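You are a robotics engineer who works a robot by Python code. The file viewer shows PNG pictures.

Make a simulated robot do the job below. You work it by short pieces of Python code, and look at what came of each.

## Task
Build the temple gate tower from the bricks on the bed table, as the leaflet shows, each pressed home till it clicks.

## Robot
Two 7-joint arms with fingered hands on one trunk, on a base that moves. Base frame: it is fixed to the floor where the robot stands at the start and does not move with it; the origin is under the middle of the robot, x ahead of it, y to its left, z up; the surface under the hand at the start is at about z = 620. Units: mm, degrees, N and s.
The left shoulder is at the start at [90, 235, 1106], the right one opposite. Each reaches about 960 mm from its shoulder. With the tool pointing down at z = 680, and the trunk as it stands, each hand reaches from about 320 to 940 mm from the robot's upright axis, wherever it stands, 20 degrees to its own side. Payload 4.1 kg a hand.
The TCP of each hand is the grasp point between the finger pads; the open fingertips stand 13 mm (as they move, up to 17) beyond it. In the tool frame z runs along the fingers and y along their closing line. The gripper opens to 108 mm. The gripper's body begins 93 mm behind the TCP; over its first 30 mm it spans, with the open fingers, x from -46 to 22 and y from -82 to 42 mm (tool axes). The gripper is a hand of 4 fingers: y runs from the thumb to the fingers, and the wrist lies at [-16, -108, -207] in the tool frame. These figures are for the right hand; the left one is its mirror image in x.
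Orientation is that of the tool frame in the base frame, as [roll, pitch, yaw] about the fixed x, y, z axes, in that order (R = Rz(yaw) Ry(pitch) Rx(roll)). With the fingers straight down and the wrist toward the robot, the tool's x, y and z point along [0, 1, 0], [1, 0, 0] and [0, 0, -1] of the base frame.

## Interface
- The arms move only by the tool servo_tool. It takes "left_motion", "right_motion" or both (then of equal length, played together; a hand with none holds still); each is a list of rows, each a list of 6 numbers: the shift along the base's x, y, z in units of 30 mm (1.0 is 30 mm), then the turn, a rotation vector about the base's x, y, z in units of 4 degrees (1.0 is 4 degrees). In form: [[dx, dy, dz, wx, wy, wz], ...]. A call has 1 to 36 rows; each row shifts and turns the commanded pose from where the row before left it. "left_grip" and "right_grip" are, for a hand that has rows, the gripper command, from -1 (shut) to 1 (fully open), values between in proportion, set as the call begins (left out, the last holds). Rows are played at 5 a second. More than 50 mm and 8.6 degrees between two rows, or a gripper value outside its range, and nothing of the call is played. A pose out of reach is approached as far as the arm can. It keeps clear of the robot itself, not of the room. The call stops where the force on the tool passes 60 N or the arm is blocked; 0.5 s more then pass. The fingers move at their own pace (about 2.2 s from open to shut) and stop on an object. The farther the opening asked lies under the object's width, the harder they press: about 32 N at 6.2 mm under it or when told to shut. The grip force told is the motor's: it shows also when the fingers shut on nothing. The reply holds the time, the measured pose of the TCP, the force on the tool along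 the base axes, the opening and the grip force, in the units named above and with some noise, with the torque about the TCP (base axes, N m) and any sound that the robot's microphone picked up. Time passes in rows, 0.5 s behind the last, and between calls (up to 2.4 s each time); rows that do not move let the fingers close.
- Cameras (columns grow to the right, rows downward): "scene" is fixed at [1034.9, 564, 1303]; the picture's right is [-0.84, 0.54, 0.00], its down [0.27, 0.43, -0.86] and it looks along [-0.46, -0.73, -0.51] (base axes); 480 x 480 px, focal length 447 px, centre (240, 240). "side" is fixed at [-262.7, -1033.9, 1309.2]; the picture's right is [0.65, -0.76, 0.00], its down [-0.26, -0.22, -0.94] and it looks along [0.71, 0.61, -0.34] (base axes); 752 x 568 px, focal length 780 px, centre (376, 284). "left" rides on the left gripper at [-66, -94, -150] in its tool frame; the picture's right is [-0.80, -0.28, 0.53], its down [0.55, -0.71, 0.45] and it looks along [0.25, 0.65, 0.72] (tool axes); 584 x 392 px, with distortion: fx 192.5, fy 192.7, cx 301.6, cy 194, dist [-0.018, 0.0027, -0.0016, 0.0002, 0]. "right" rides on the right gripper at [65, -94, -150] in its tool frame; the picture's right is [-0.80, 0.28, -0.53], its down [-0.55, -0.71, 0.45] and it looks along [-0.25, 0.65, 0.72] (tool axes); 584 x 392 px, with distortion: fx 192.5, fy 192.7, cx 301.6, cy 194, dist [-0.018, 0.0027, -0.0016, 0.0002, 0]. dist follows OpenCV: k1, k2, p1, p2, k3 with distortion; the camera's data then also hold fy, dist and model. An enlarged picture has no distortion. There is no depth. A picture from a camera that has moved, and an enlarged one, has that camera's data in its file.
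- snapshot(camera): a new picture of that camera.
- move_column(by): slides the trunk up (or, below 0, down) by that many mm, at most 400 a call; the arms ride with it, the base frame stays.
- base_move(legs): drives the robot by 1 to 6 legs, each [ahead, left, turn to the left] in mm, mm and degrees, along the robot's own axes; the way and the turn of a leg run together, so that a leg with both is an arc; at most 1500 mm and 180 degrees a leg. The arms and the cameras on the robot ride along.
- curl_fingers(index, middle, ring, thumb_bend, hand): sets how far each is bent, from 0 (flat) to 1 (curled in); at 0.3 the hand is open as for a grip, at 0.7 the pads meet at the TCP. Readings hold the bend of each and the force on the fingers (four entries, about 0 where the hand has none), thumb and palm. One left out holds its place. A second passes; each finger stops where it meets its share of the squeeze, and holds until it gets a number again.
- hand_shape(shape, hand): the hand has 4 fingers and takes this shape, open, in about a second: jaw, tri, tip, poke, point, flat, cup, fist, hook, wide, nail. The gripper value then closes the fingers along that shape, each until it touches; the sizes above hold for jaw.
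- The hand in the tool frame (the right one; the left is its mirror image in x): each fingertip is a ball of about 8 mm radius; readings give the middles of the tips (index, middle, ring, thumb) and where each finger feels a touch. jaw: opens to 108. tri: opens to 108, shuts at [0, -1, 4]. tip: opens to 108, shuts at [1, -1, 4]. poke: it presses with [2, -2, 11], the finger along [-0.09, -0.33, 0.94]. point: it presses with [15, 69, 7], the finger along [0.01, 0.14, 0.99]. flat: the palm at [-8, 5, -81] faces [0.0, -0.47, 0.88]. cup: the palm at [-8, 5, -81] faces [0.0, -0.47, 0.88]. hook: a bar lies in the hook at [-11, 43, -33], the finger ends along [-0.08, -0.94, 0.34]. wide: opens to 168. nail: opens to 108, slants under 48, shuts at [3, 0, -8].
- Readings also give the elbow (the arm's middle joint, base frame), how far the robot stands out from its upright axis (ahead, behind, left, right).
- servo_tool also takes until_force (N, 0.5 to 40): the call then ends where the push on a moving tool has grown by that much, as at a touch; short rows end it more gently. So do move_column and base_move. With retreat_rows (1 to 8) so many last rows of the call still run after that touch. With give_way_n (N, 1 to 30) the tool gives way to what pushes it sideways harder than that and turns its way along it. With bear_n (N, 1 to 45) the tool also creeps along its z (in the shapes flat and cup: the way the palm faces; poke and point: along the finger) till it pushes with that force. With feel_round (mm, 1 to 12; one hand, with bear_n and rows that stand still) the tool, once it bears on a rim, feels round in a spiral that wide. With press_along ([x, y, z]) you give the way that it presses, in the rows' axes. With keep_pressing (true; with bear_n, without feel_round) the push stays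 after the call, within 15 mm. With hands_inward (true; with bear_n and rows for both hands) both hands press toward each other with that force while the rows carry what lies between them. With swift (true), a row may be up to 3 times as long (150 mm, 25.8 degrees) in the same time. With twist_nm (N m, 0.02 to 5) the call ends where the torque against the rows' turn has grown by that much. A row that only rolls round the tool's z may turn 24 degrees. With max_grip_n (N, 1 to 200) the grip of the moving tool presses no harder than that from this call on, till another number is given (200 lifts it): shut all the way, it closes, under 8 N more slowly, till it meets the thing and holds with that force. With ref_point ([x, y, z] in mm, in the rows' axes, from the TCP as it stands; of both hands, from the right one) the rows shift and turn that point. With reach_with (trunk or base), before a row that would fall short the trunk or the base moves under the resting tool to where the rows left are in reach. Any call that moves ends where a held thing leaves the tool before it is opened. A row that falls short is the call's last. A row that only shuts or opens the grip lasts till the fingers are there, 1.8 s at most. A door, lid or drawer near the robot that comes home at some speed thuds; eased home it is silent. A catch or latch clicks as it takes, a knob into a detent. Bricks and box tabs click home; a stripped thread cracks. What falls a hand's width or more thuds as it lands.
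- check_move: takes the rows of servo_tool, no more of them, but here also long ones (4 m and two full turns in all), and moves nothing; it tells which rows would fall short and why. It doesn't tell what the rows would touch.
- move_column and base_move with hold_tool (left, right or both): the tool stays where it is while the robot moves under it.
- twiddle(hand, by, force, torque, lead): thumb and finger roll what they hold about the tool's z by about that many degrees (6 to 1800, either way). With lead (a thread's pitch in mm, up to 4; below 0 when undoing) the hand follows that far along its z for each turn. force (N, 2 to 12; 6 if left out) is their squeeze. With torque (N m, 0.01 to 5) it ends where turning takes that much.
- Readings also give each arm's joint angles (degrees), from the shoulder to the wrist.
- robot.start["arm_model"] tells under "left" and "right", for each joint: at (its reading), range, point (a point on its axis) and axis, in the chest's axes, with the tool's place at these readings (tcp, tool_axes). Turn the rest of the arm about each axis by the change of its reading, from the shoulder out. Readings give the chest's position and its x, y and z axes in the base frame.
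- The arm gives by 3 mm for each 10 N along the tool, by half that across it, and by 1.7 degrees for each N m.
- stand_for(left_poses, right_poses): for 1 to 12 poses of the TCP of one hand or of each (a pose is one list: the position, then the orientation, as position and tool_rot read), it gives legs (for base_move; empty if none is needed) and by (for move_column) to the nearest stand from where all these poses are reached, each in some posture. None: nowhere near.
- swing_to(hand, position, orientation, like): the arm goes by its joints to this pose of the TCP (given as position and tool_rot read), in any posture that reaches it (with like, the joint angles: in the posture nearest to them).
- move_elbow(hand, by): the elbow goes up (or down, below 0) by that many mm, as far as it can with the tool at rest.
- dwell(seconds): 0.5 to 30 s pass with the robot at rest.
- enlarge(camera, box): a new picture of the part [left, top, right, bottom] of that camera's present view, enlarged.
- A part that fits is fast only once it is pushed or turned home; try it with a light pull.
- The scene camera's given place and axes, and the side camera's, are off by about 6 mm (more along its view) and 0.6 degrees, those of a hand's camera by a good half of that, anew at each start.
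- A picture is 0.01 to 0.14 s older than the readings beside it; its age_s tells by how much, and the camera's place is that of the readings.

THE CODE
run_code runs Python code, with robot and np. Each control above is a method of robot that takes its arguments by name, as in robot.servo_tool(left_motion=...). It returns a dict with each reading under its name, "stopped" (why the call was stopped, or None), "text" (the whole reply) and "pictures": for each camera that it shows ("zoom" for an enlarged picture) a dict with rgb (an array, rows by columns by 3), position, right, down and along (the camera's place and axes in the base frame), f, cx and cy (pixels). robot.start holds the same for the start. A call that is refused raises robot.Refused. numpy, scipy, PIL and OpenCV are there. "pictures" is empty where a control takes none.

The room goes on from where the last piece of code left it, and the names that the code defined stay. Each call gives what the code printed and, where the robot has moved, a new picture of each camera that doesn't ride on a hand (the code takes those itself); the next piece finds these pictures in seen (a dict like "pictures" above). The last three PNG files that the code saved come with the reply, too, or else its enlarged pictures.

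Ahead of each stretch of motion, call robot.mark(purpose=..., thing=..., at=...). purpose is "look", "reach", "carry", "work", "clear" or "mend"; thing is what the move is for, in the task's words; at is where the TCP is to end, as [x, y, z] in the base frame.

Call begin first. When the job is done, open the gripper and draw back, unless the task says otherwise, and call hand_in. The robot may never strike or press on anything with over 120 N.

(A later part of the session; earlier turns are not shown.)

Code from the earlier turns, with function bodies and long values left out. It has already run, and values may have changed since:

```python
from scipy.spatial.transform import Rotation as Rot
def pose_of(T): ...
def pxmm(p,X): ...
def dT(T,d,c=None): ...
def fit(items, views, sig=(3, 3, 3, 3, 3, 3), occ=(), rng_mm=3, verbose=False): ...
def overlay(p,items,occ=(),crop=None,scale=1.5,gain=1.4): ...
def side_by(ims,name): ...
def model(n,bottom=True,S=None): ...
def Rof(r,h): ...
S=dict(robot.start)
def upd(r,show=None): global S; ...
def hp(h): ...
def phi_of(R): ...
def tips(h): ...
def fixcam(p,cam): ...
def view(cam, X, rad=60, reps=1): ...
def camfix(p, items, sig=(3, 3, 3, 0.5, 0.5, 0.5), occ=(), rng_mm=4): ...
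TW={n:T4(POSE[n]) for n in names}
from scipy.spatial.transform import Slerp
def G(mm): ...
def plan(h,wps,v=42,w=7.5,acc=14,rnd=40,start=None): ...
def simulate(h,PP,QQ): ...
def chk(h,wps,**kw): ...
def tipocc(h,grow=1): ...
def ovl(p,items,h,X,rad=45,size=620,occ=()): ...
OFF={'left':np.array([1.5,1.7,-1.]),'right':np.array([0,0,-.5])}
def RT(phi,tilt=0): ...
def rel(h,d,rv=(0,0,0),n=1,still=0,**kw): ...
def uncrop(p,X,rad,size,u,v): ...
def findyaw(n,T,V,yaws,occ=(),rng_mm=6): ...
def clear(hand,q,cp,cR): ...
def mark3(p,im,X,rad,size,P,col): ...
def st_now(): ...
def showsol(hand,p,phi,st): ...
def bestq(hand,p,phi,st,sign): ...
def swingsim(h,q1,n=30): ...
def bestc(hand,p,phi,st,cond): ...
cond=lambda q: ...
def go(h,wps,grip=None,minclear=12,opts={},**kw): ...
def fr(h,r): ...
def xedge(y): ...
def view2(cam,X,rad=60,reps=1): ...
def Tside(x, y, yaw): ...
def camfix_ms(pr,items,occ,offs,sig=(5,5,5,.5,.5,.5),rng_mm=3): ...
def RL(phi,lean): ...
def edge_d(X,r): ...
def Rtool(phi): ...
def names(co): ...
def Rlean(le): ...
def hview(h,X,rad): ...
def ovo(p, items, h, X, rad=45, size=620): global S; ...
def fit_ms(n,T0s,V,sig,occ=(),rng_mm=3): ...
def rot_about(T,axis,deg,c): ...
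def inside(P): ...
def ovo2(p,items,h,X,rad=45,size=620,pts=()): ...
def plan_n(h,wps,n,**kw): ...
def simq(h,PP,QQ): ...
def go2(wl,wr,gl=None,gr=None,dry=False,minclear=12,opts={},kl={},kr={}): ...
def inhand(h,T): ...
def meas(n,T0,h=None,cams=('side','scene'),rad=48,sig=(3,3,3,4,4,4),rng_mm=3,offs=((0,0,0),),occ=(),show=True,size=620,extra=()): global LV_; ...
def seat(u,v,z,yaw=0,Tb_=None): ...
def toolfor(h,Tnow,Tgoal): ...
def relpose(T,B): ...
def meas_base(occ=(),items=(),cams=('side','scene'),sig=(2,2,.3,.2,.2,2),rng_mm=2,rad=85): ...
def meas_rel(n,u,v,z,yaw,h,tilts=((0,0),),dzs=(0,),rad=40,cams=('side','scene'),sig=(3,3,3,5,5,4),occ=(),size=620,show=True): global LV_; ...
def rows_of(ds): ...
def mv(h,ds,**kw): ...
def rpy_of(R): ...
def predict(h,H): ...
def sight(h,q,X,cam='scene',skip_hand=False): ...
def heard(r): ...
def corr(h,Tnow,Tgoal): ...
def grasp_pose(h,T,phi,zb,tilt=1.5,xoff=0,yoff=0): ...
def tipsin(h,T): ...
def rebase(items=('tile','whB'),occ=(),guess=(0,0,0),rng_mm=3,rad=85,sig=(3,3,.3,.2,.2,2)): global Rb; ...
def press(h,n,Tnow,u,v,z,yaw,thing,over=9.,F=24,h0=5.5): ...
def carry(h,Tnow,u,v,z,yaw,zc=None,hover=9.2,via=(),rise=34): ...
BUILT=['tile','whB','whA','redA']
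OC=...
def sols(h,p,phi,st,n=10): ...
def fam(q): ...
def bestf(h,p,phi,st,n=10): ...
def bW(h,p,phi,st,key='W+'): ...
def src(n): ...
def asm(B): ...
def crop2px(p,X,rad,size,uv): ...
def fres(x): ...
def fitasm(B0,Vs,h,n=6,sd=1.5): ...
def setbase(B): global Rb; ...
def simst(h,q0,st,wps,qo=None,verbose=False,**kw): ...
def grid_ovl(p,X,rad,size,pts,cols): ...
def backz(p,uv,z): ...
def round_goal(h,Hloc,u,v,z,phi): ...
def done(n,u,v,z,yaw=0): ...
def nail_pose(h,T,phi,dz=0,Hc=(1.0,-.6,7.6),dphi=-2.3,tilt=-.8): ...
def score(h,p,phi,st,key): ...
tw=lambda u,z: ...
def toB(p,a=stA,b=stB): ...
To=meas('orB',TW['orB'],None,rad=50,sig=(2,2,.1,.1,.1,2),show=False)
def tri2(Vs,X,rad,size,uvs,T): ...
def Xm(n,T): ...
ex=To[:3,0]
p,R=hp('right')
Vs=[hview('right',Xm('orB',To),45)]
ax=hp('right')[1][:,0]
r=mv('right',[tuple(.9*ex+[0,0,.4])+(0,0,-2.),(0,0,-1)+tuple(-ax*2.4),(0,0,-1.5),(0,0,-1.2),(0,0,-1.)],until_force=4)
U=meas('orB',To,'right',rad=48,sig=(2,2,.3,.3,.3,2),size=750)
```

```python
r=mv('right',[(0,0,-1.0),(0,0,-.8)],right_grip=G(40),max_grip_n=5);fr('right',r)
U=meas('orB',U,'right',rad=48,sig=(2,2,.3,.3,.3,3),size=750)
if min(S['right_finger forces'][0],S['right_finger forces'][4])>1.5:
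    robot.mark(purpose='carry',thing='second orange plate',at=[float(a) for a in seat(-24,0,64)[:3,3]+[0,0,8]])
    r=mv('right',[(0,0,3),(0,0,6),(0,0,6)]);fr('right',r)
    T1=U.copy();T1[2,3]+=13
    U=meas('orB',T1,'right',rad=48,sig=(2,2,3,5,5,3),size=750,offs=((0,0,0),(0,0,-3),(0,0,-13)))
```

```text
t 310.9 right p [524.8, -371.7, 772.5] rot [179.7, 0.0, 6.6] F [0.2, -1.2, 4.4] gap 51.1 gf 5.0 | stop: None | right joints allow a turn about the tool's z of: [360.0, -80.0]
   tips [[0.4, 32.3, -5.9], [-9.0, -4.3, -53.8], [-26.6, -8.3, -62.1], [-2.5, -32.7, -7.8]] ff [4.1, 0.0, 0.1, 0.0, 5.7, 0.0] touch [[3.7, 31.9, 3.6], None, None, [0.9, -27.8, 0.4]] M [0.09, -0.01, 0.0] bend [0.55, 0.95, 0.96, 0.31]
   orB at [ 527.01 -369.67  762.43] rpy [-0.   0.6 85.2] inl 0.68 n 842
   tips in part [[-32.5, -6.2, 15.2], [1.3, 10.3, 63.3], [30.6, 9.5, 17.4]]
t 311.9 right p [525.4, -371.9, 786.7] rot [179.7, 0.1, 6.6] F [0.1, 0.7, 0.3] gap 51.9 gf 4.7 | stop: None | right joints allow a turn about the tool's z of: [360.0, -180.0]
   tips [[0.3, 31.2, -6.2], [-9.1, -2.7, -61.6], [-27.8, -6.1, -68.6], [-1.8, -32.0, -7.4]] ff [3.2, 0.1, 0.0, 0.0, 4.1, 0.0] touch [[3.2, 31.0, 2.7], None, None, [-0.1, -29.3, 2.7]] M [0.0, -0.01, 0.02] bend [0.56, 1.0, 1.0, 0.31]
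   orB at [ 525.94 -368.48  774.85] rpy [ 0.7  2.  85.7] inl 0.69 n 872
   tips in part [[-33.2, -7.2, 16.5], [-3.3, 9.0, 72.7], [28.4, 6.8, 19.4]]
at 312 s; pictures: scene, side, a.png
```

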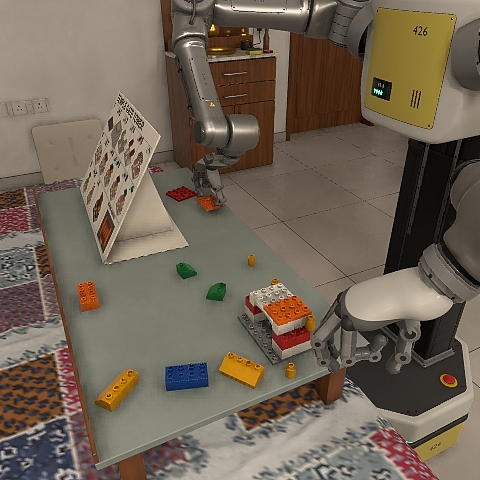

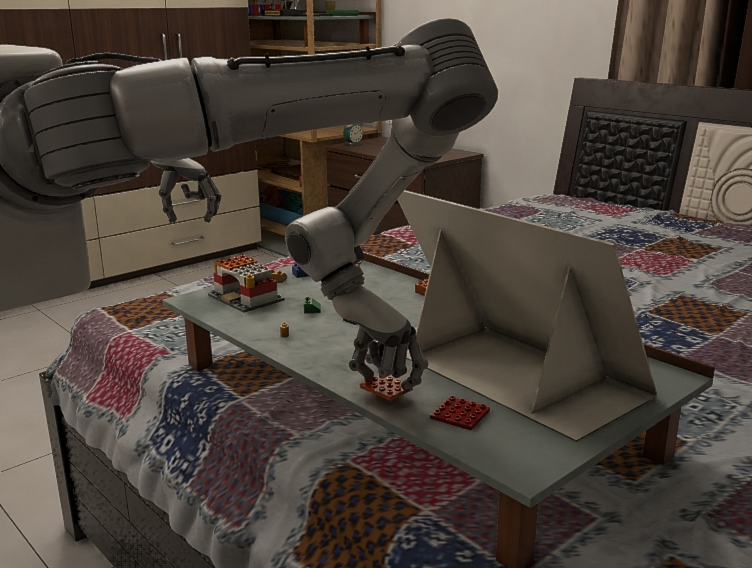

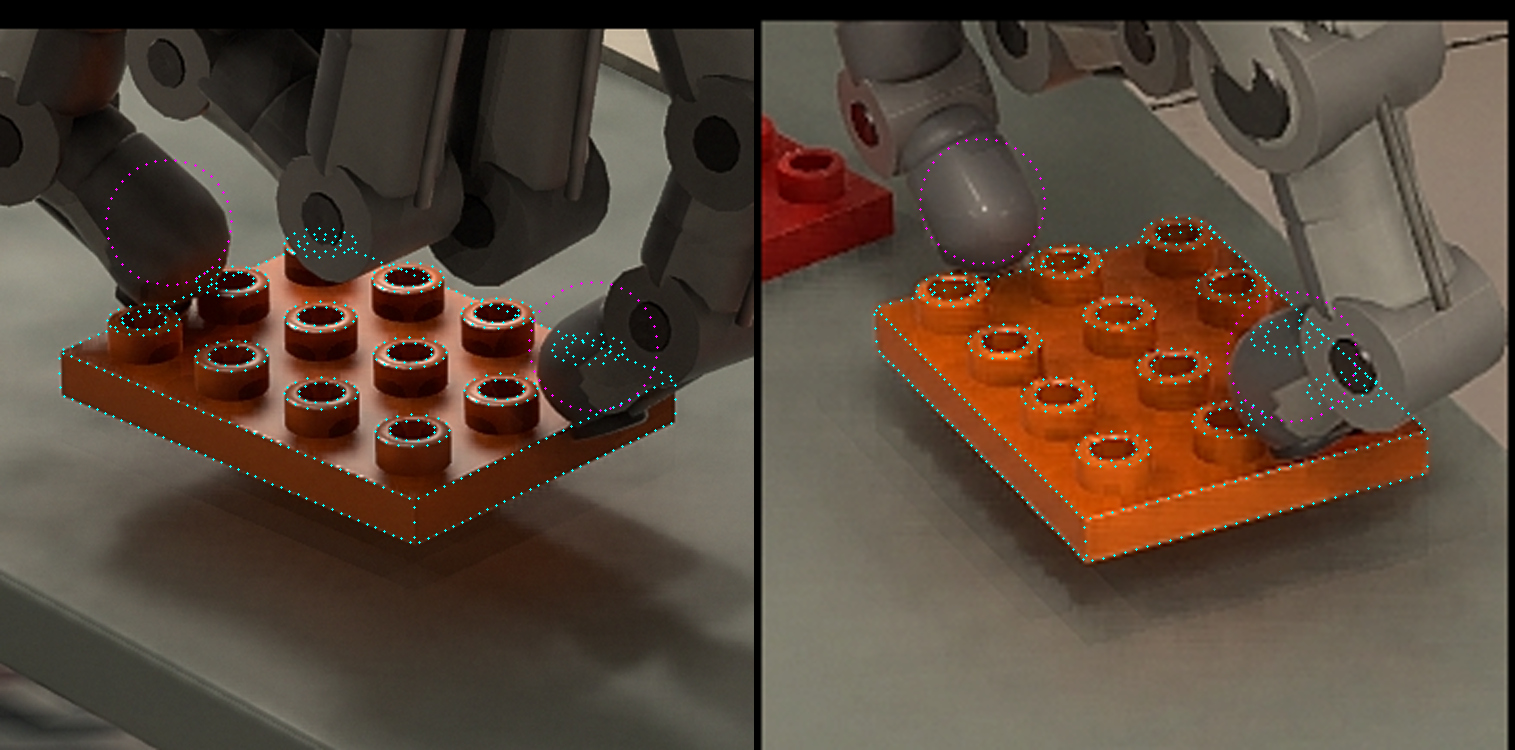

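```python
Xi=U[:3,:3]@np.array([-32,-8,6.])+U[:3,3];Xt=U[:3,:3]@np.array([28,7,8.])+U[:3,3]
pa=view2('side',Xi,18,reps=3);pb=view2('scene',Xt,18,reps=3)
for p in(pa,pb): p['rgb']=255*(p['rgb']/255.)**.6
side_by([ovl(pa,[('orB',U)],None,Xi,16,700),ovl(pb,[('orB',U)],None,Xt,16,700)],'a.png')
U2=meas('orB',U,'right',rad=48,sig=(2,2,3,5,5,3),show=False)
p,R=hp('right')
for t in([3.2,31.0,2.7],[-0.1,-29.3,2.7]): print(((p+OFF['right']+R@np.array(t))-U2[:3,3])@U2[:3,:3])
```

```text
orB at [ 525.94 -368.48  774.85] rpy [ 0.7  2.  85.7] inl 0.67 n 866
   tips in part [[-33.2, -7.2, 16.5], [-3.3, 9.1, 72.7], [28.4, 6.8, 19.4]]
[-32.16 -10.14   7.71]
[26.39  4.55  9.27]
at 312 s; pictures: a.png
```

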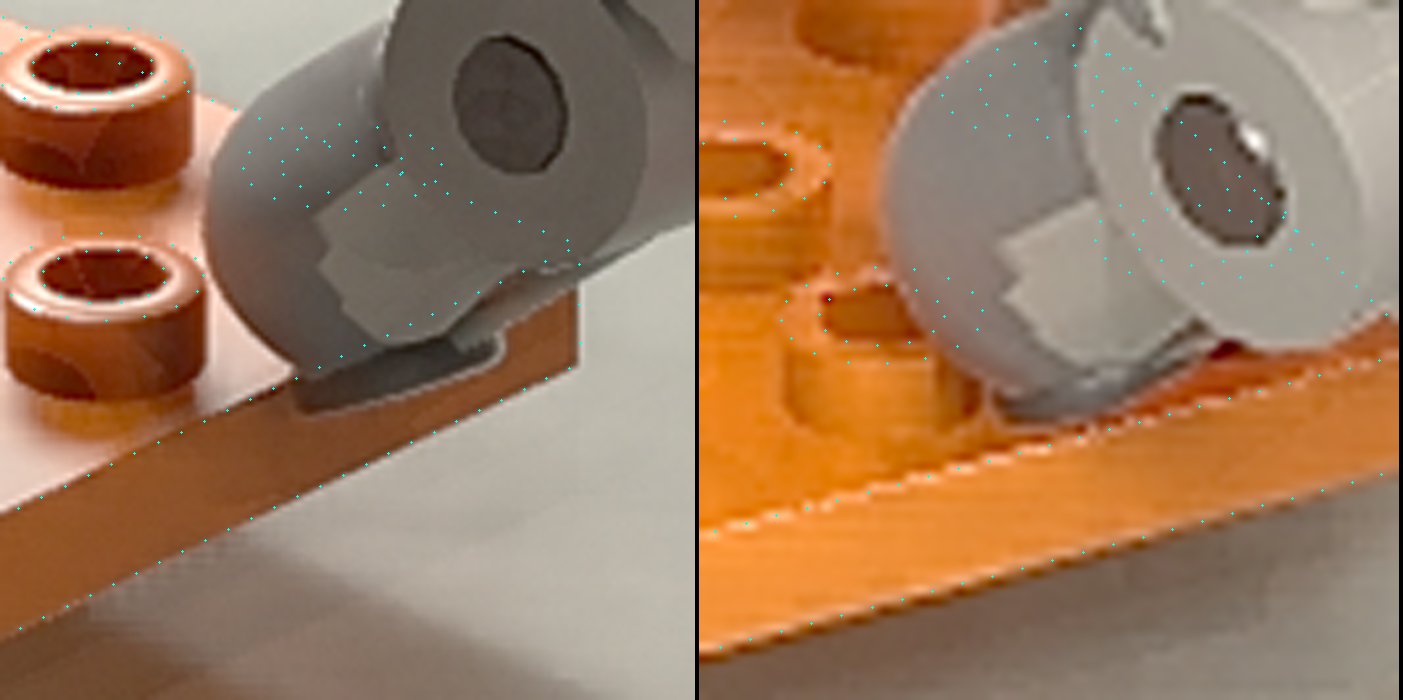

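```python
TA=U2.copy();p0,R0=hp('right')
Pg,Rg=toolfor('right',TA,seat(-28,0,64+8.5,90));print(Pg,phi_of(Rg))
sl=Slerp([0,1],Rot.from_matrix([R0,Rg]))
wps=[(p0+[2,6,16],None),(np.r_[p0[:2]+[45,130],812],sl(.28).as_matrix()),(np.r_[Pg[:2]+[-18,-95],Pg[2]+14],sl(.85).as_matrix()),(np.r_[Pg[:2]+[0,-8],Pg[2]+14],Rg),(Pg,Rg)]
robot.mark(purpose='carry',thing='second orange plate',at=[float(a) for a in Pg])
r=go('right',wps,v=32,acc=7,w=6,rnd=30);fr('right',r)
U=meas_rel('orB',-28,0,64+8.5,90,'right',rad=52,occ=OC(),dzs=(0,-3),size=700)
```

```text
[660.08  81.58 846.34] 4.466253933924339
t 316.6 right p [660.9, 82.4, 846.1] rot [-178.4, -0.8, 94.4] F [-0.5, 0.7, 0.0] gap 51.9 gf 5.1 | stop: None | right joints allow a turn about the tool's z of: [60.0, -40.0]
   err [-0.82 -0.82  0.24] q [101.7, 3.6, -101.0, 72.2, -113.3, 57.4, -87.4] clear 134 sim 80
   tips [[0.3, 31.2, -6.2], [-9.1, -2.7, -61.6], [-27.8, -6.1, -68.6], [-1.8, -32.0, -7.4]] ff [3.2, 0.0, 0.1, 0.0, 4.0, 0.0] touch [[2.6, 30.0, 2.7], None, None, [-0.1, -29.2, 1.4]] M [-0.01, -0.03, 0.0] bend [0.56, 1.0, 1.0, 0.31]
   orB off seat (u,v,z,rx,ry,rz) [ 0.18 -2.36  0.38 -0.01  0.61  0.23] inl 0.69 n 868
at 317 s; pictures: scene, side, a.png
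```

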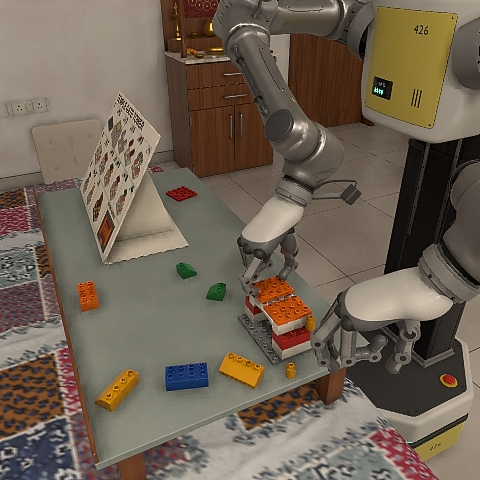

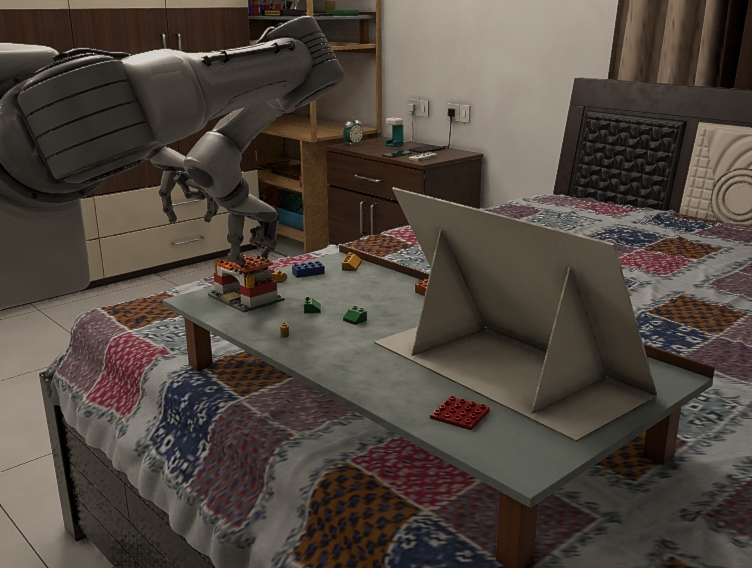

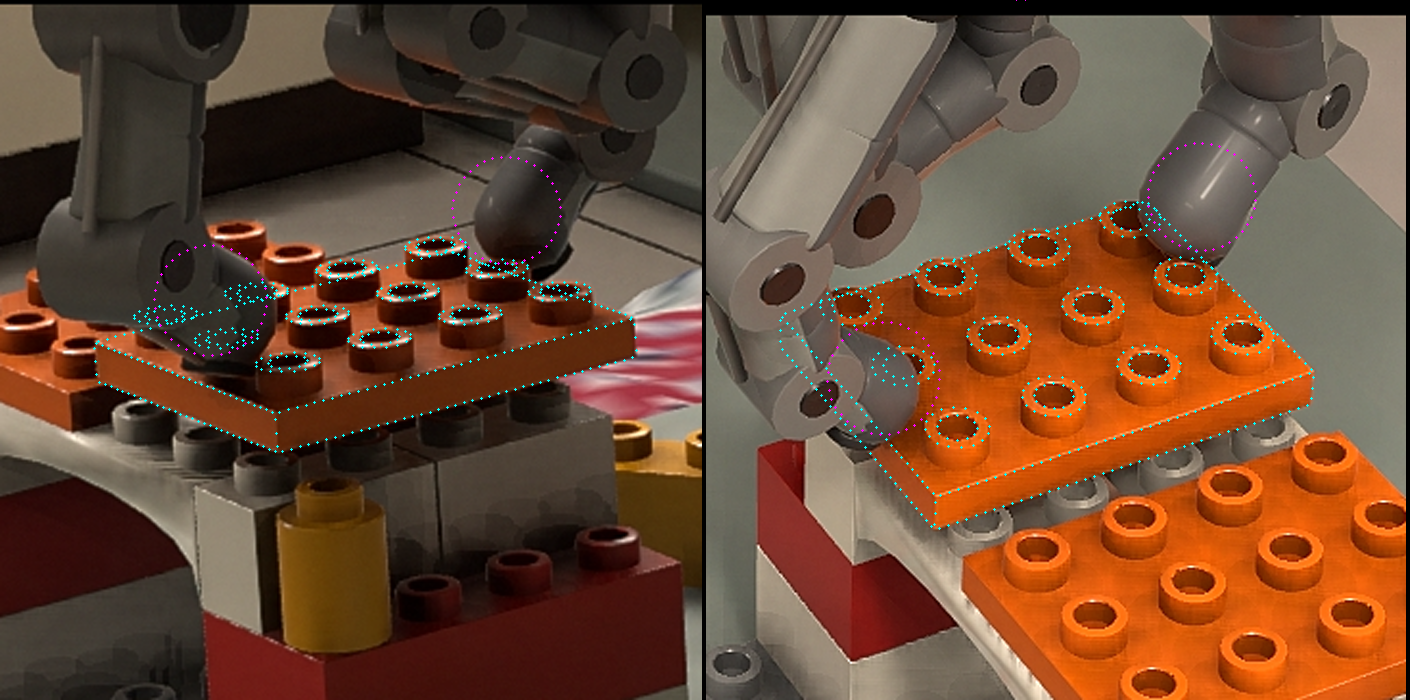

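```python
c_=corr('right',U,seat(-24.35,0,64+6.9,90));p0=hp('right')[0]
robot.mark(purpose='work',thing='second orange plate',at=[float(a) for a in p0+c_[:3]-[0,0,6.9]])
r=mv('right',[c_,(0,0,-2),(0,0,-2),(0,0,-1.5),(0,0,-1.5)],until_force=7);fr('right',r)
U=meas_rel('orB',-24,0,64,90,'right',rad=52,occ=OC(),dzs=(3.3,5),size=700)
```

```text
t 318.6 right p [658.3, 85.1, 839.2] rot [-178.4, -1.8, 94.2] F [-0.4, -0.8, 1.4] gap 51.2 gf 5.1 | stop: stopped in row 5 (right hand): the force on the tool changed by as much as was asked; the commanded pose now lies on the row's line, as far along as the tool got | right joints allow a turn about the tool's z of: [60.0, -40.0] stopped in row 5 (right hand): the force on the tool changed by as much as was asked; the commanded pose now lies on the row's line, as far along as the tool got
   tips [[0.2, 33.3, -5.5], [-9.1, -2.7, -61.6], [-27.8, -6.1, -68.6], [-2.1, -33.0, -7.7]] ff [4.0, 0.0, 0.1, 0.0, 4.9, 0.0] touch [[3.1, 30.3, 2.2], None, None, [0.2, -29.4, 0.3]] M [-0.02, -0.04, 0.03] bend [0.56, 1.0, 1.0, 0.31]
   orB off seat (u,v,z,rx,ry,rz) [ 0.32 -0.11  3.38  0.2   0.31  0.54] inl 0.74 n 808
at 319 s; pictures: scene, side, a.png
```

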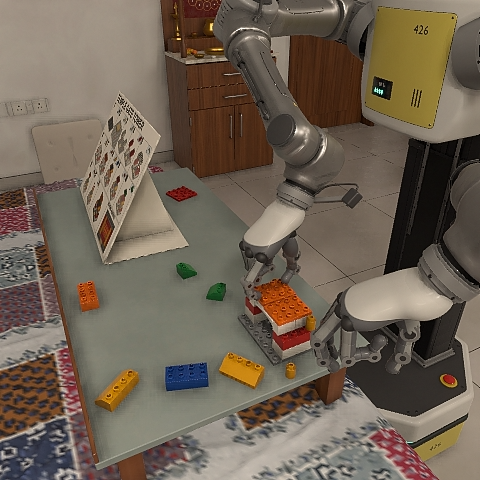

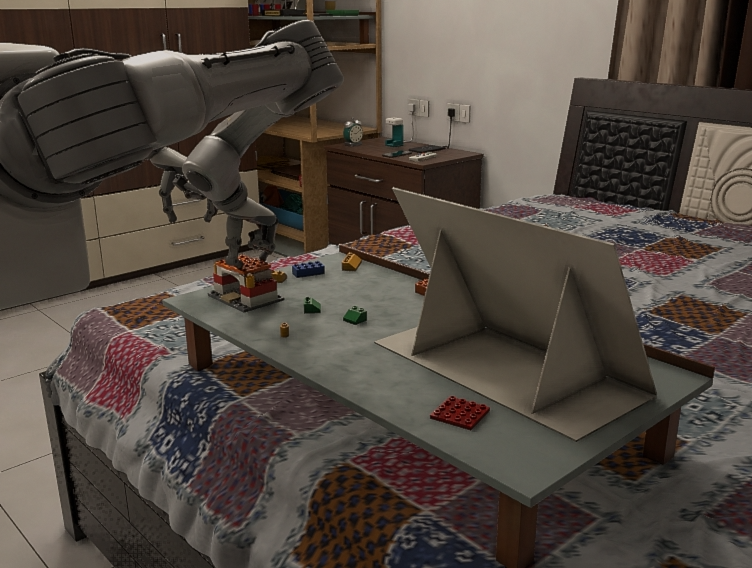

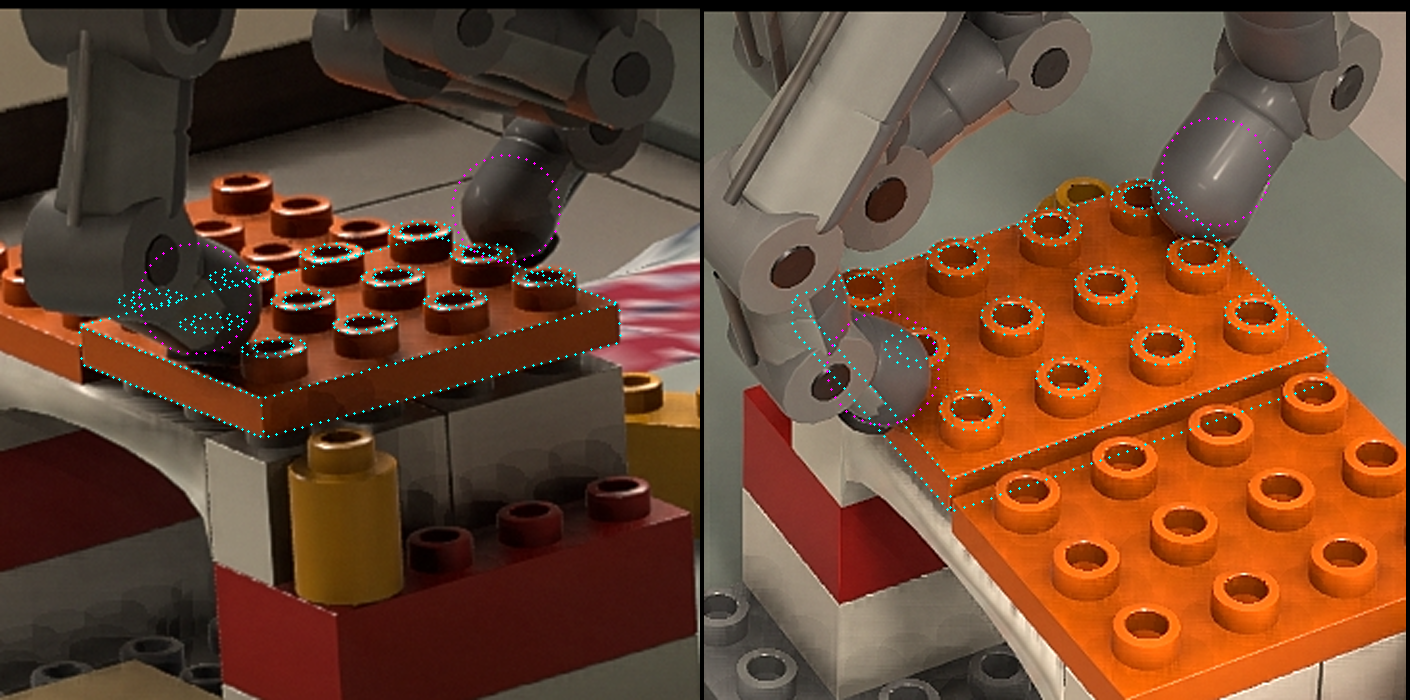

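```python
r=mv('right',[(0,0,.6),(0,0,1.4),(0,0,5),(0,0,4)],right_grip=G(55.5),max_grip_n=200)
p0,R0=hp('right');Rg=RT(pose_of(TW['base'])[3]-90,0)
Pg=seat(-24,0,64+3.4+10.6+4)[:3,3]-Rg@np.array([2.5,-.5,1.3])-OFF['right'];print(p0,Pg)
c_=np.r_[Pg-p0,np.degrees(Rot.from_matrix(Rg@R0.T).as_rotvec())]
r=mv('right',[c_/4]*4+[(0,0,0)],right_grip=G(3));fr('right',r)
U=meas_rel('orB',-24,0,64,90,'right',rad=46,occ=OC(),dzs=(3.3,),size=750)
```

```text
t 320.2 right p [658.5, 85.4, 850.1] rot [-178.5, -1.8, 94.4] F [-0.1, -0.2, 0.4] gap 55.5 gf 0.1 | stop: None | right joints allow a turn about the tool's z of: [70.0, -40.0]
[658.5  85.4 850.1] [658.21  82.22 845.95]
t 321.8 right p [656.5, 82.3, 845.4] rot [-180.0, -0.2, 83.4] F [-0.4, -0.3, 0.0] gap 21.1 gf 0.0 | stop: None | right joints allow a turn about the tool's z of: [50.0, -60.0]
   tips [[2.4, 16.0, -7.5], [-9.2, -3.7, -51.6], [-26.4, -8.2, -60.1], [-0.1, -22.3, -8.7]] ff [0.0, 0.0, 0.0, 0.0, 0.0, 0.0] touch None M [-0.01, 0.01, 0.0] bend [0.71, 0.93, 0.95, 0.3]
   orB off seat (u,v,z,rx,ry,rz) [ 0.08  0.22  3.35 -0.05  0.13  0.54] inl 0.69 n 864
at 322 s; pictures: scene, side, a.png
```

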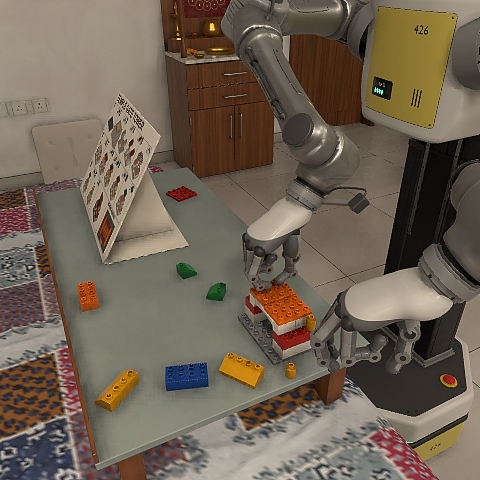

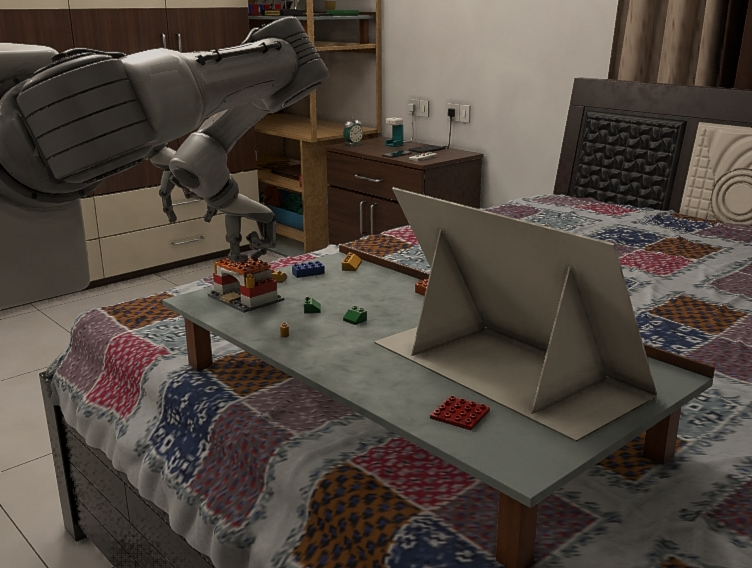

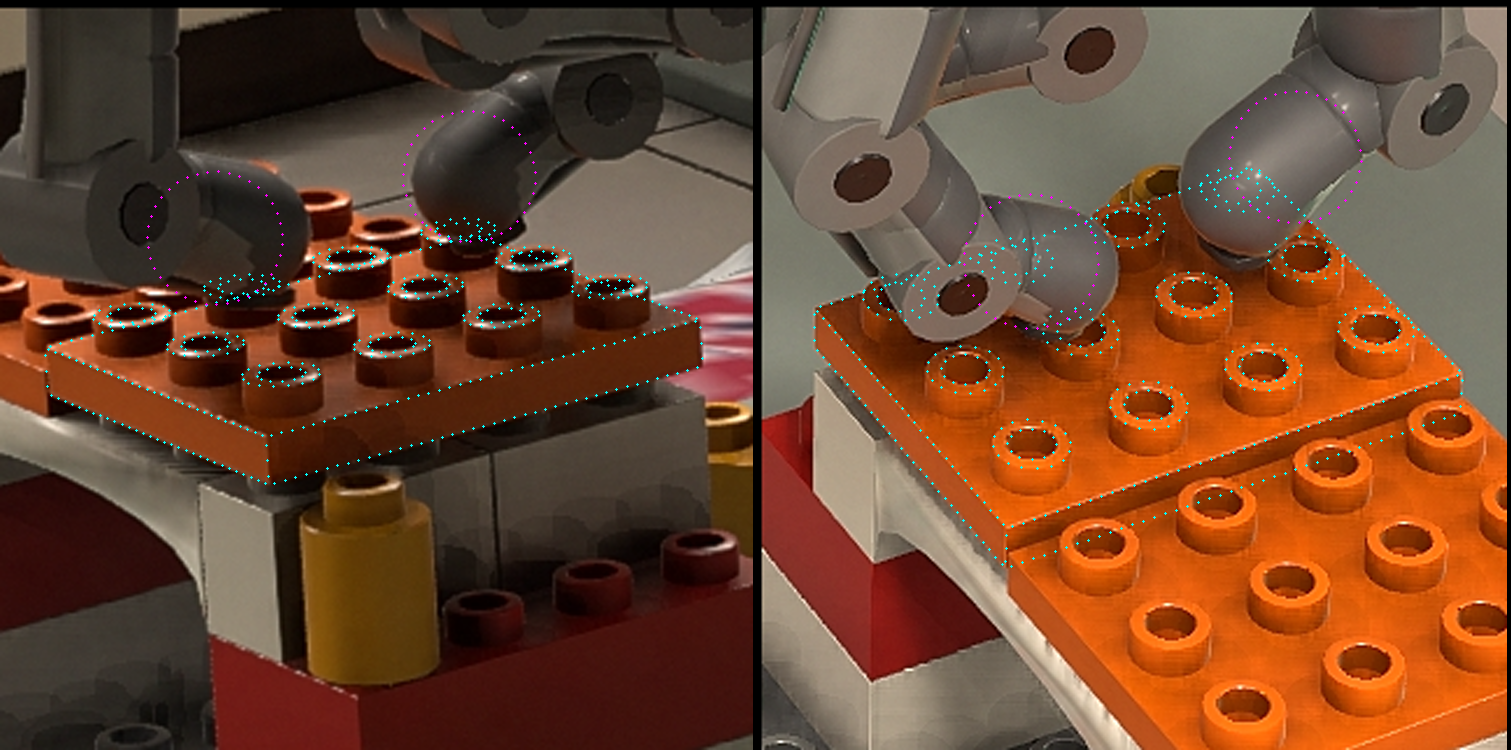

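```python
r=upd(robot.dwell(seconds=0.5),'right');fr('right',r)
U=meas_rel('orB',-24,0,64,90,'right',rad=46,occ=OC(),dzs=(3.3,),size=750)
tipsin('right',seat(-24,0,64+3.35))
```

```text
t 322.8 right p [656.4, 82.4, 845.3] rot [-180.0, -0.2, 83.4] F [1.0, 0.2, -0.2] gap 3.7 gf 0.1 | stop: None | 
   tips [[3.0, 7.3, -8.3], [-9.9, -3.6, -51.3], [-26.4, -8.2, -60.1], [2.1, -8.8, -10.5]] ff [0.0, 0.0, 0.1, 0.0, 0.1, 0.1] touch None M [0.03, 0.01, -0.03] bend [0.74, 0.93, 0.95, 0.31]
   orB off seat (u,v,z,rx,ry,rz) [ 0.07  0.22  3.35 -0.06  0.13  0.51] inl 0.67 n 898
   tips in part [[0.4, -6.0, 23.6], [-12.6, 4.9, 66.6], [-0.4, 10.1, 25.8]]
at 323 s; pictures: scene, side, a.png
```

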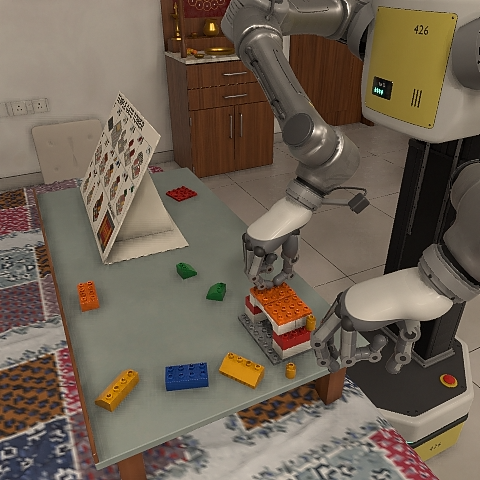

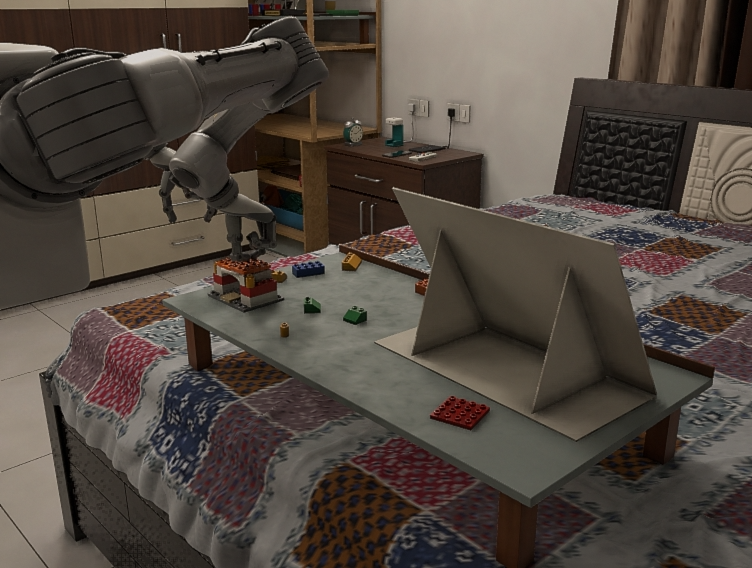

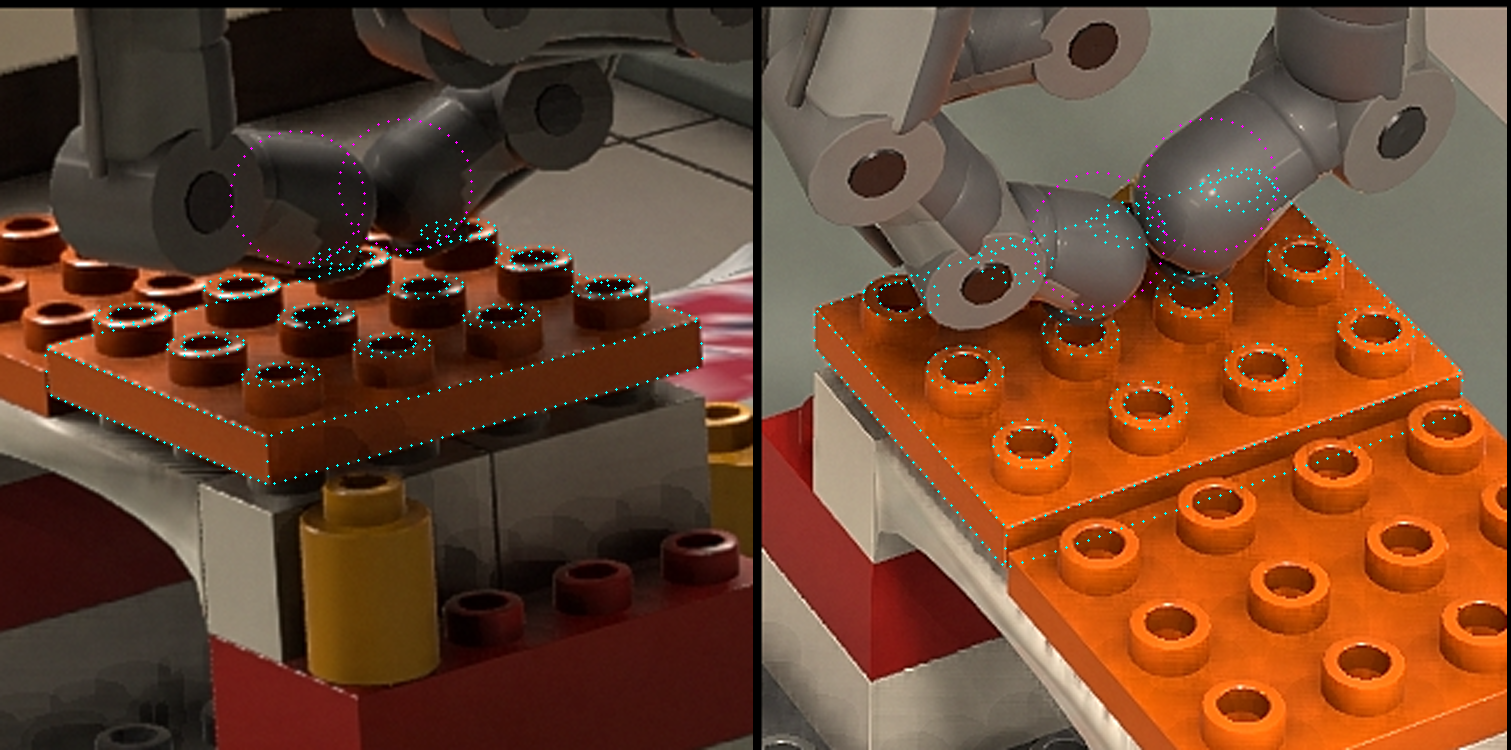

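```python
ev=TW['base'][:3,1]
r=mv('right',[tuple(-.8*ev+[0,0,-3]),(0,0,-4),(0,0,-5),(0,0,-5),(0,0,-5),(0,0,-4),(0,0,-3.5),(0,0,-3)]);fr('right',r);print(heard(r))
U=meas_rel('orB',-24,0,64,90,'right',rad=46,occ=OC(),dzs=(0,3.3),size=750)
```

```text
t 324.9 right p [658.9, 82.2, 832.8] rot [-179.9, -0.7, 83.5] F [-5.2, -3.8, 47.0] gap 9.4 gf 31.4 | stop: None | right joints allow a turn about the tool's z of: [50.0, -60.0] heard: click
   tips [[4.2, 3.3, -12.7], [-8.7, -3.6, -61.9], [-26.6, -6.1, -69.8], [2.7, -7.2, -14.4]] ff [0.0, 0.0, 0.0, 0.1, 71.5, 0.0] touch [None, None, None, [4.1, -4.9, -6.9]] M [0.29, 0.21, 0.15] bend [0.76, 1.0, 1.0, 0.31]
['heard: click']
   orB off seat (u,v,z,rx,ry,rz) [-0.01  0.1  -0.09 -0.04  0.06  0.57] inl 0.55 n 676
at 325 s; pictures: scene, side, a.png
```

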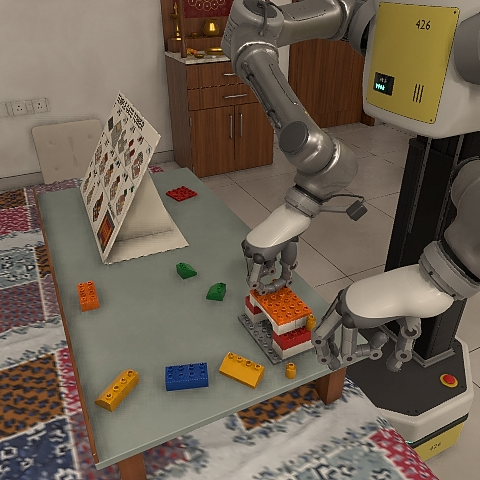

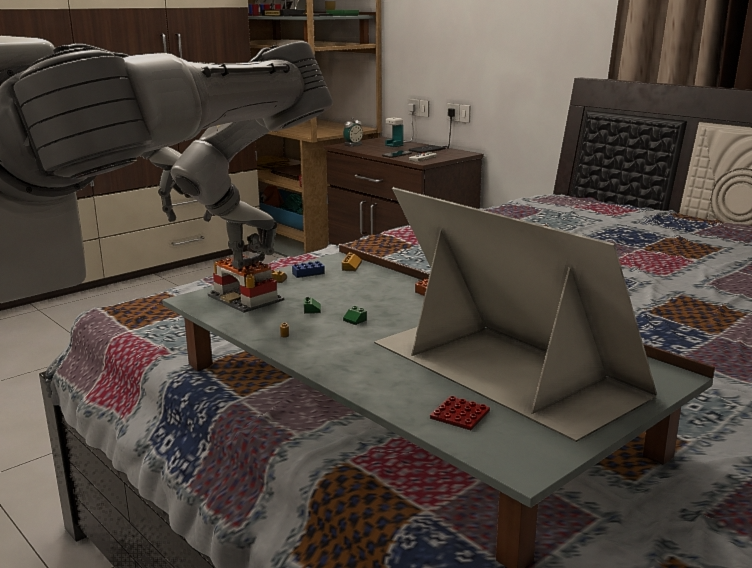

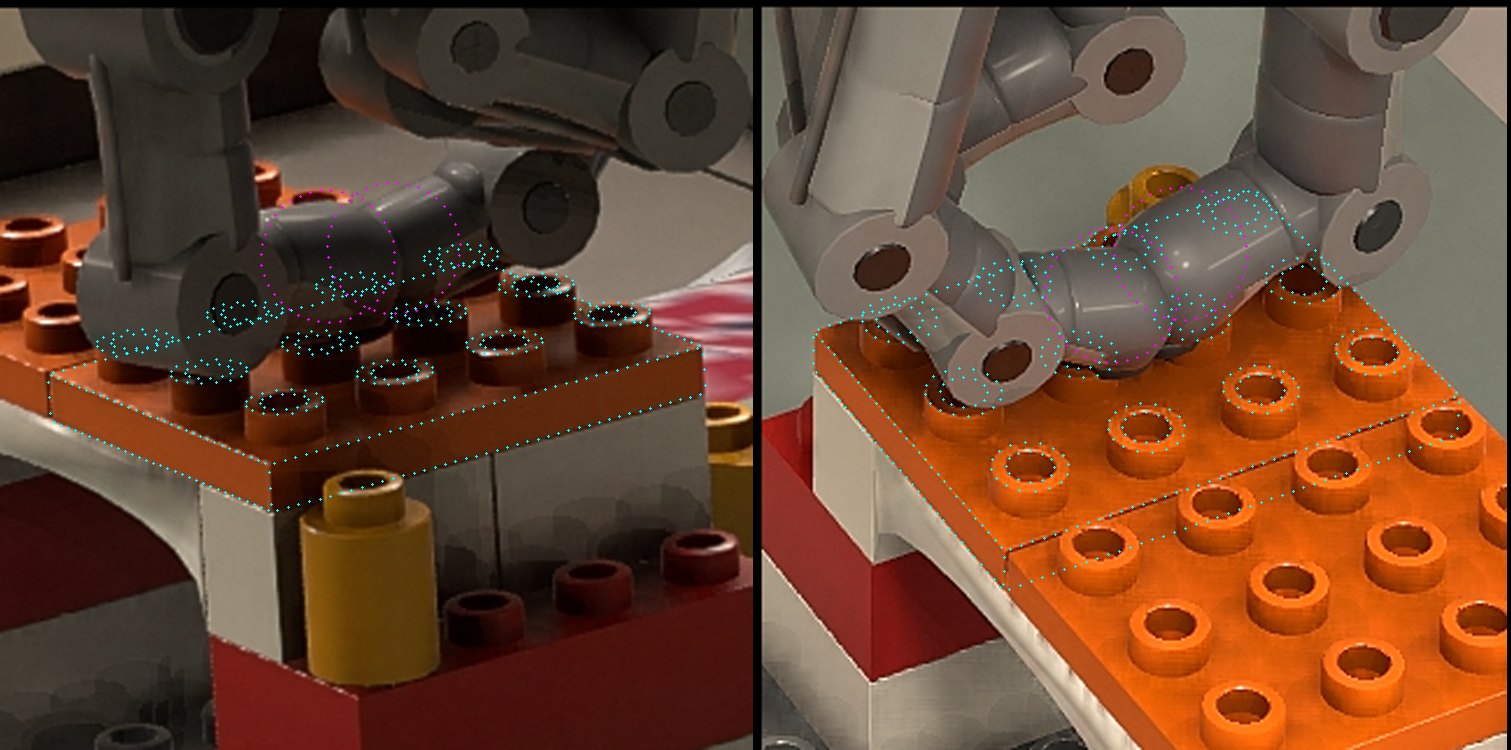

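```python
done('orB',-24,0,64,90)
robot.mark(purpose='clear',thing='second orange plate',at=[float(a) for a in hp('right')[0]+[0,0,12]])
r=mv('right',[(0,0,10),(0,0,10),(0,0,8),(0,0,6)]);fr('right',r)
Vs=rebase(items=tuple(BUILT),occ=tipocc('right'));setbase(TW['base'])
for n in('yelA','yelB','blue'):
    TW[n]=meas(n,TW[n],None,rad=50,sig=(2,2,.1,.1,.1,2),show=False,occ=OC())
def railx(y): return 923.4+.1195*(y+465)
Xr=np.array([965,95,770.]);Vr=[view2(c,Xr,60) for c in('side','scene')]
L1=np.array([[railx(y),y,z] for y in np.arange(20,180,3) for z in(762,780)])
ims=[]
for p in Vr:
    im=grid_ovl(p,Xr,60,700,[L1],[(255,0,255)]);im2=ovl(p,[('yelB',TW['yelB'])],None,Xr,60,700);m=(im2==[0,255,255]).all(2);im[m]=(0,255,255);ims.append(im)
side_by(ims,'a.png')
```

```text
t 326.3 right p [658.5, 81.0, 844.2] rot [-179.8, 0.2, 83.3] F [-0.4, -0.4, 1.0] gap 2.8 gf 0.1 | stop: stopped in row 4 (right hand): the held thing left the tool; the commanded pose is now the measured one | right joints allow a turn about the tool's z of: [50.0, -60.0] stopped in row 4 (right hand): the held thing left the tool; the commanded pose is now the measured one
   tips [[2.4, 10.1, -6.9], [-10.0, -4.2, -52.2], [-26.6, -6.5, -60.2], [1.5, -10.9, -9.6]] ff [0.1, 0.0, 0.0, 0.0, 0.1, 0.0] touch None M [0.01, -0.02, 0.03] bend [0.73, 0.93, 0.95, 0.29]
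   base [662.23 109.97 762.04  84.04] d [-0.08  0.06 -0.01  0.01  0.04  0.53] inl 0.63 n 4756
   yelA at [768.09 155.02 762.06] rpy [  0.    0.  116.4] inl 0.79 n 493
   yelB at [942.43  82.28 762.03] rpy [-0.  -0.  30.1] inl 0.89 n 720
   blue at [845.22 119.83 762.05] rpy [  0.   -0.  154.8] inl 0.80 n 843
at 326 s; pictures: scene, side, a.png
```

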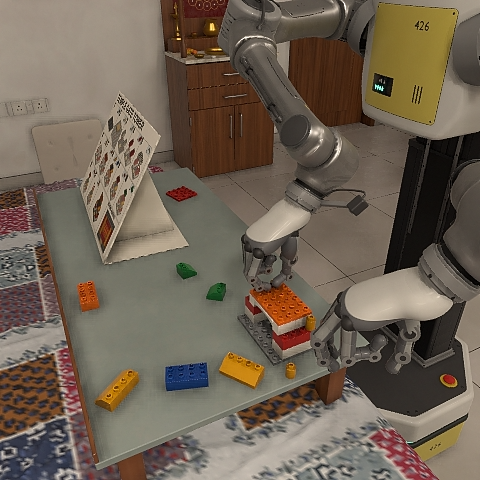

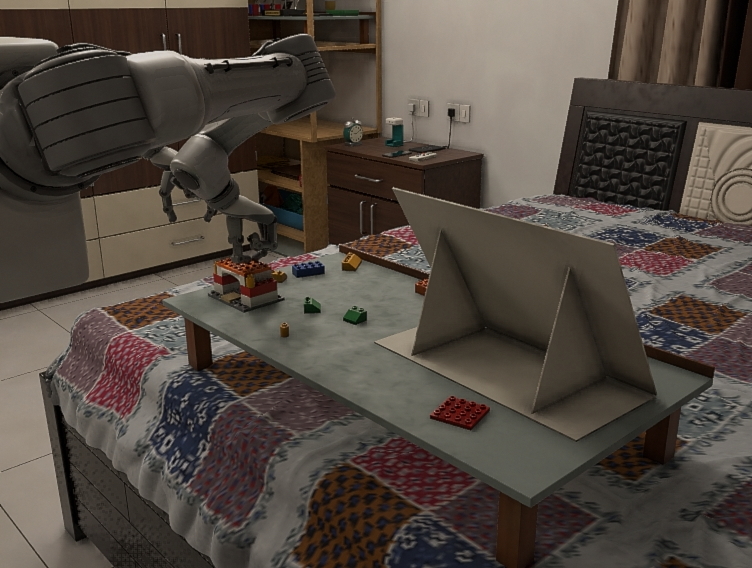

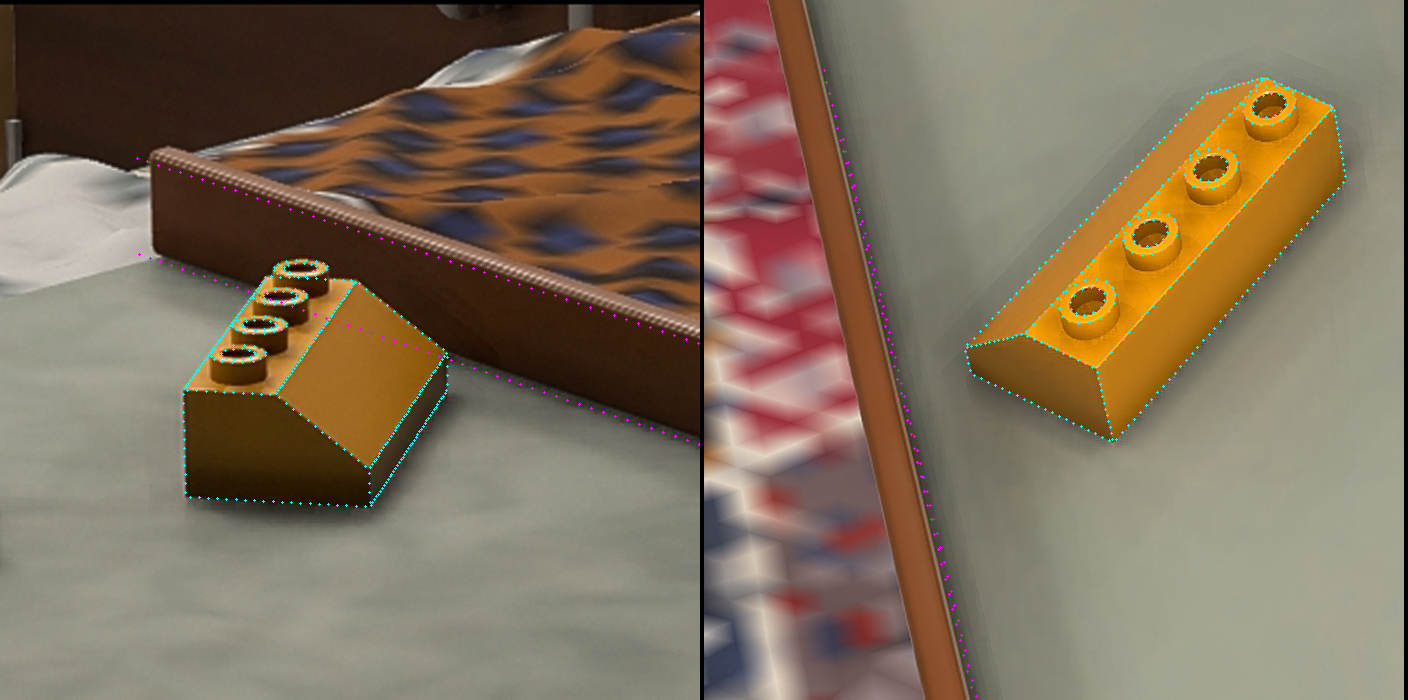

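```python
def railx(y): return 923.4+.1225*(y+465)
def grasp_lat(h,T,s,half,f,t,zb,tilt=1.5):
    xt=(1.0+(half-16)*2.3/16)*(1 if h=='left' else -1);a=half+5.5
    Fm=T[:3,:3]@[s*a,f,0]+T[:3,3];Tm=T[:3,:3]@[-s*a,t,0]+T[:3,3];d=Fm-Tm
    phi=np.degrees(np.arctan2(d[1],d[0]))+np.degrees(np.arctan2(xt,2*a))
    R=RT(phi,tilt);return (Fm+Tm)/2+[0,0,zb]-R@np.array([xt/2,0,3.8])-OFF[h],R
Pa,Ra=grasp_lat('left',TW['yelA'],-1,32,3.3,.8,13.3);print(Pa,phi_of(Ra))
print(((np.array([[-9.5,37.5,3.8],[9.5,37.5,3.8],[3.3,-37.5,3]])@Ra.T+Pa+OFF['left']-TW['yelA'][:3,3])@TW['yelA'][:3,:3]).round(1))
Xs=np.array([seat(u,v,z)[:3,3] for u in(-48,48) for v in(-32,32) for z in(70,110)]+[TW[n][:3,3]+[0,0,10] for n in('yelA','yelB','blue')])
p0,R0=hp('right');st=st_now()
for ph in(-83,7):
    Pk=np.array([548,-480,830.])
    q=simst('right',S['right_joint angles'],st,[(p0+[0,-4,22],None),((560,-250,870),(ph-6)/2),(Pk,ph)])
    print(ph,[sight('right',q,x,'side') for x in Xs])
    q=simst('right',q,st,[((550,-484,770),ph)])
    q=simst('right',q,st,[((550,-484,800),ph),((560,-250,880),(ph-6)/2),((660,90,885),-8),((660,108,862),-8)])
```

```text
[763.13 152.15 779.76] -63.00756518195781
[[-37.6  12.8  14.3]
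 [-37.4  -6.2  14.3]
 [ 37.5   0.8  13.1]]
17 rows ok True clear 52.0 margin 24.0 other 999.0 q [  88.   61. -112.  108. -114.   82.  -33.] elbow [ 399. -590. 1259.]
-83 [112, 101, 125, 105, 107, 89, 108, 89, 119, 21, 71]
4 rows ok True clear 44.0 margin 33.0 other 999.0 q [  82.   57. -113.  102. -118.   79.  -31.] elbow [ 413. -580. 1218.]
19 rows ok True clear 44.0 margin 20.0 other 999.0 q [  99.   -3.  -95.   63. -116.   70.  -82.] elbow [ 496. -187. 1215.]
17 rows ok True clear 73.0 margin 12.0 other 999.0 q [  98.   77. -132.  117. -152.   25.  -89.] elbow [ 311. -640. 1316.]
7 [115, 116, 136, 118, 120, 102, 120, 101, 116, 21, 70]
4 rows ok True clear 57.0 margin 3.0 other 999.0 q [  85.   74. -124.  113. -161.   27.  -84.] elbow [ 327. -644. 1263.]
19 rows ok True clear 57.0 margin 3.0 other 999.0 q [  99.   -3.  -95.   63. -116.   70.  -82.] elbow [ 496. -187. 1215.]
at 326 s; pictures: none, as the robot has not moved
```

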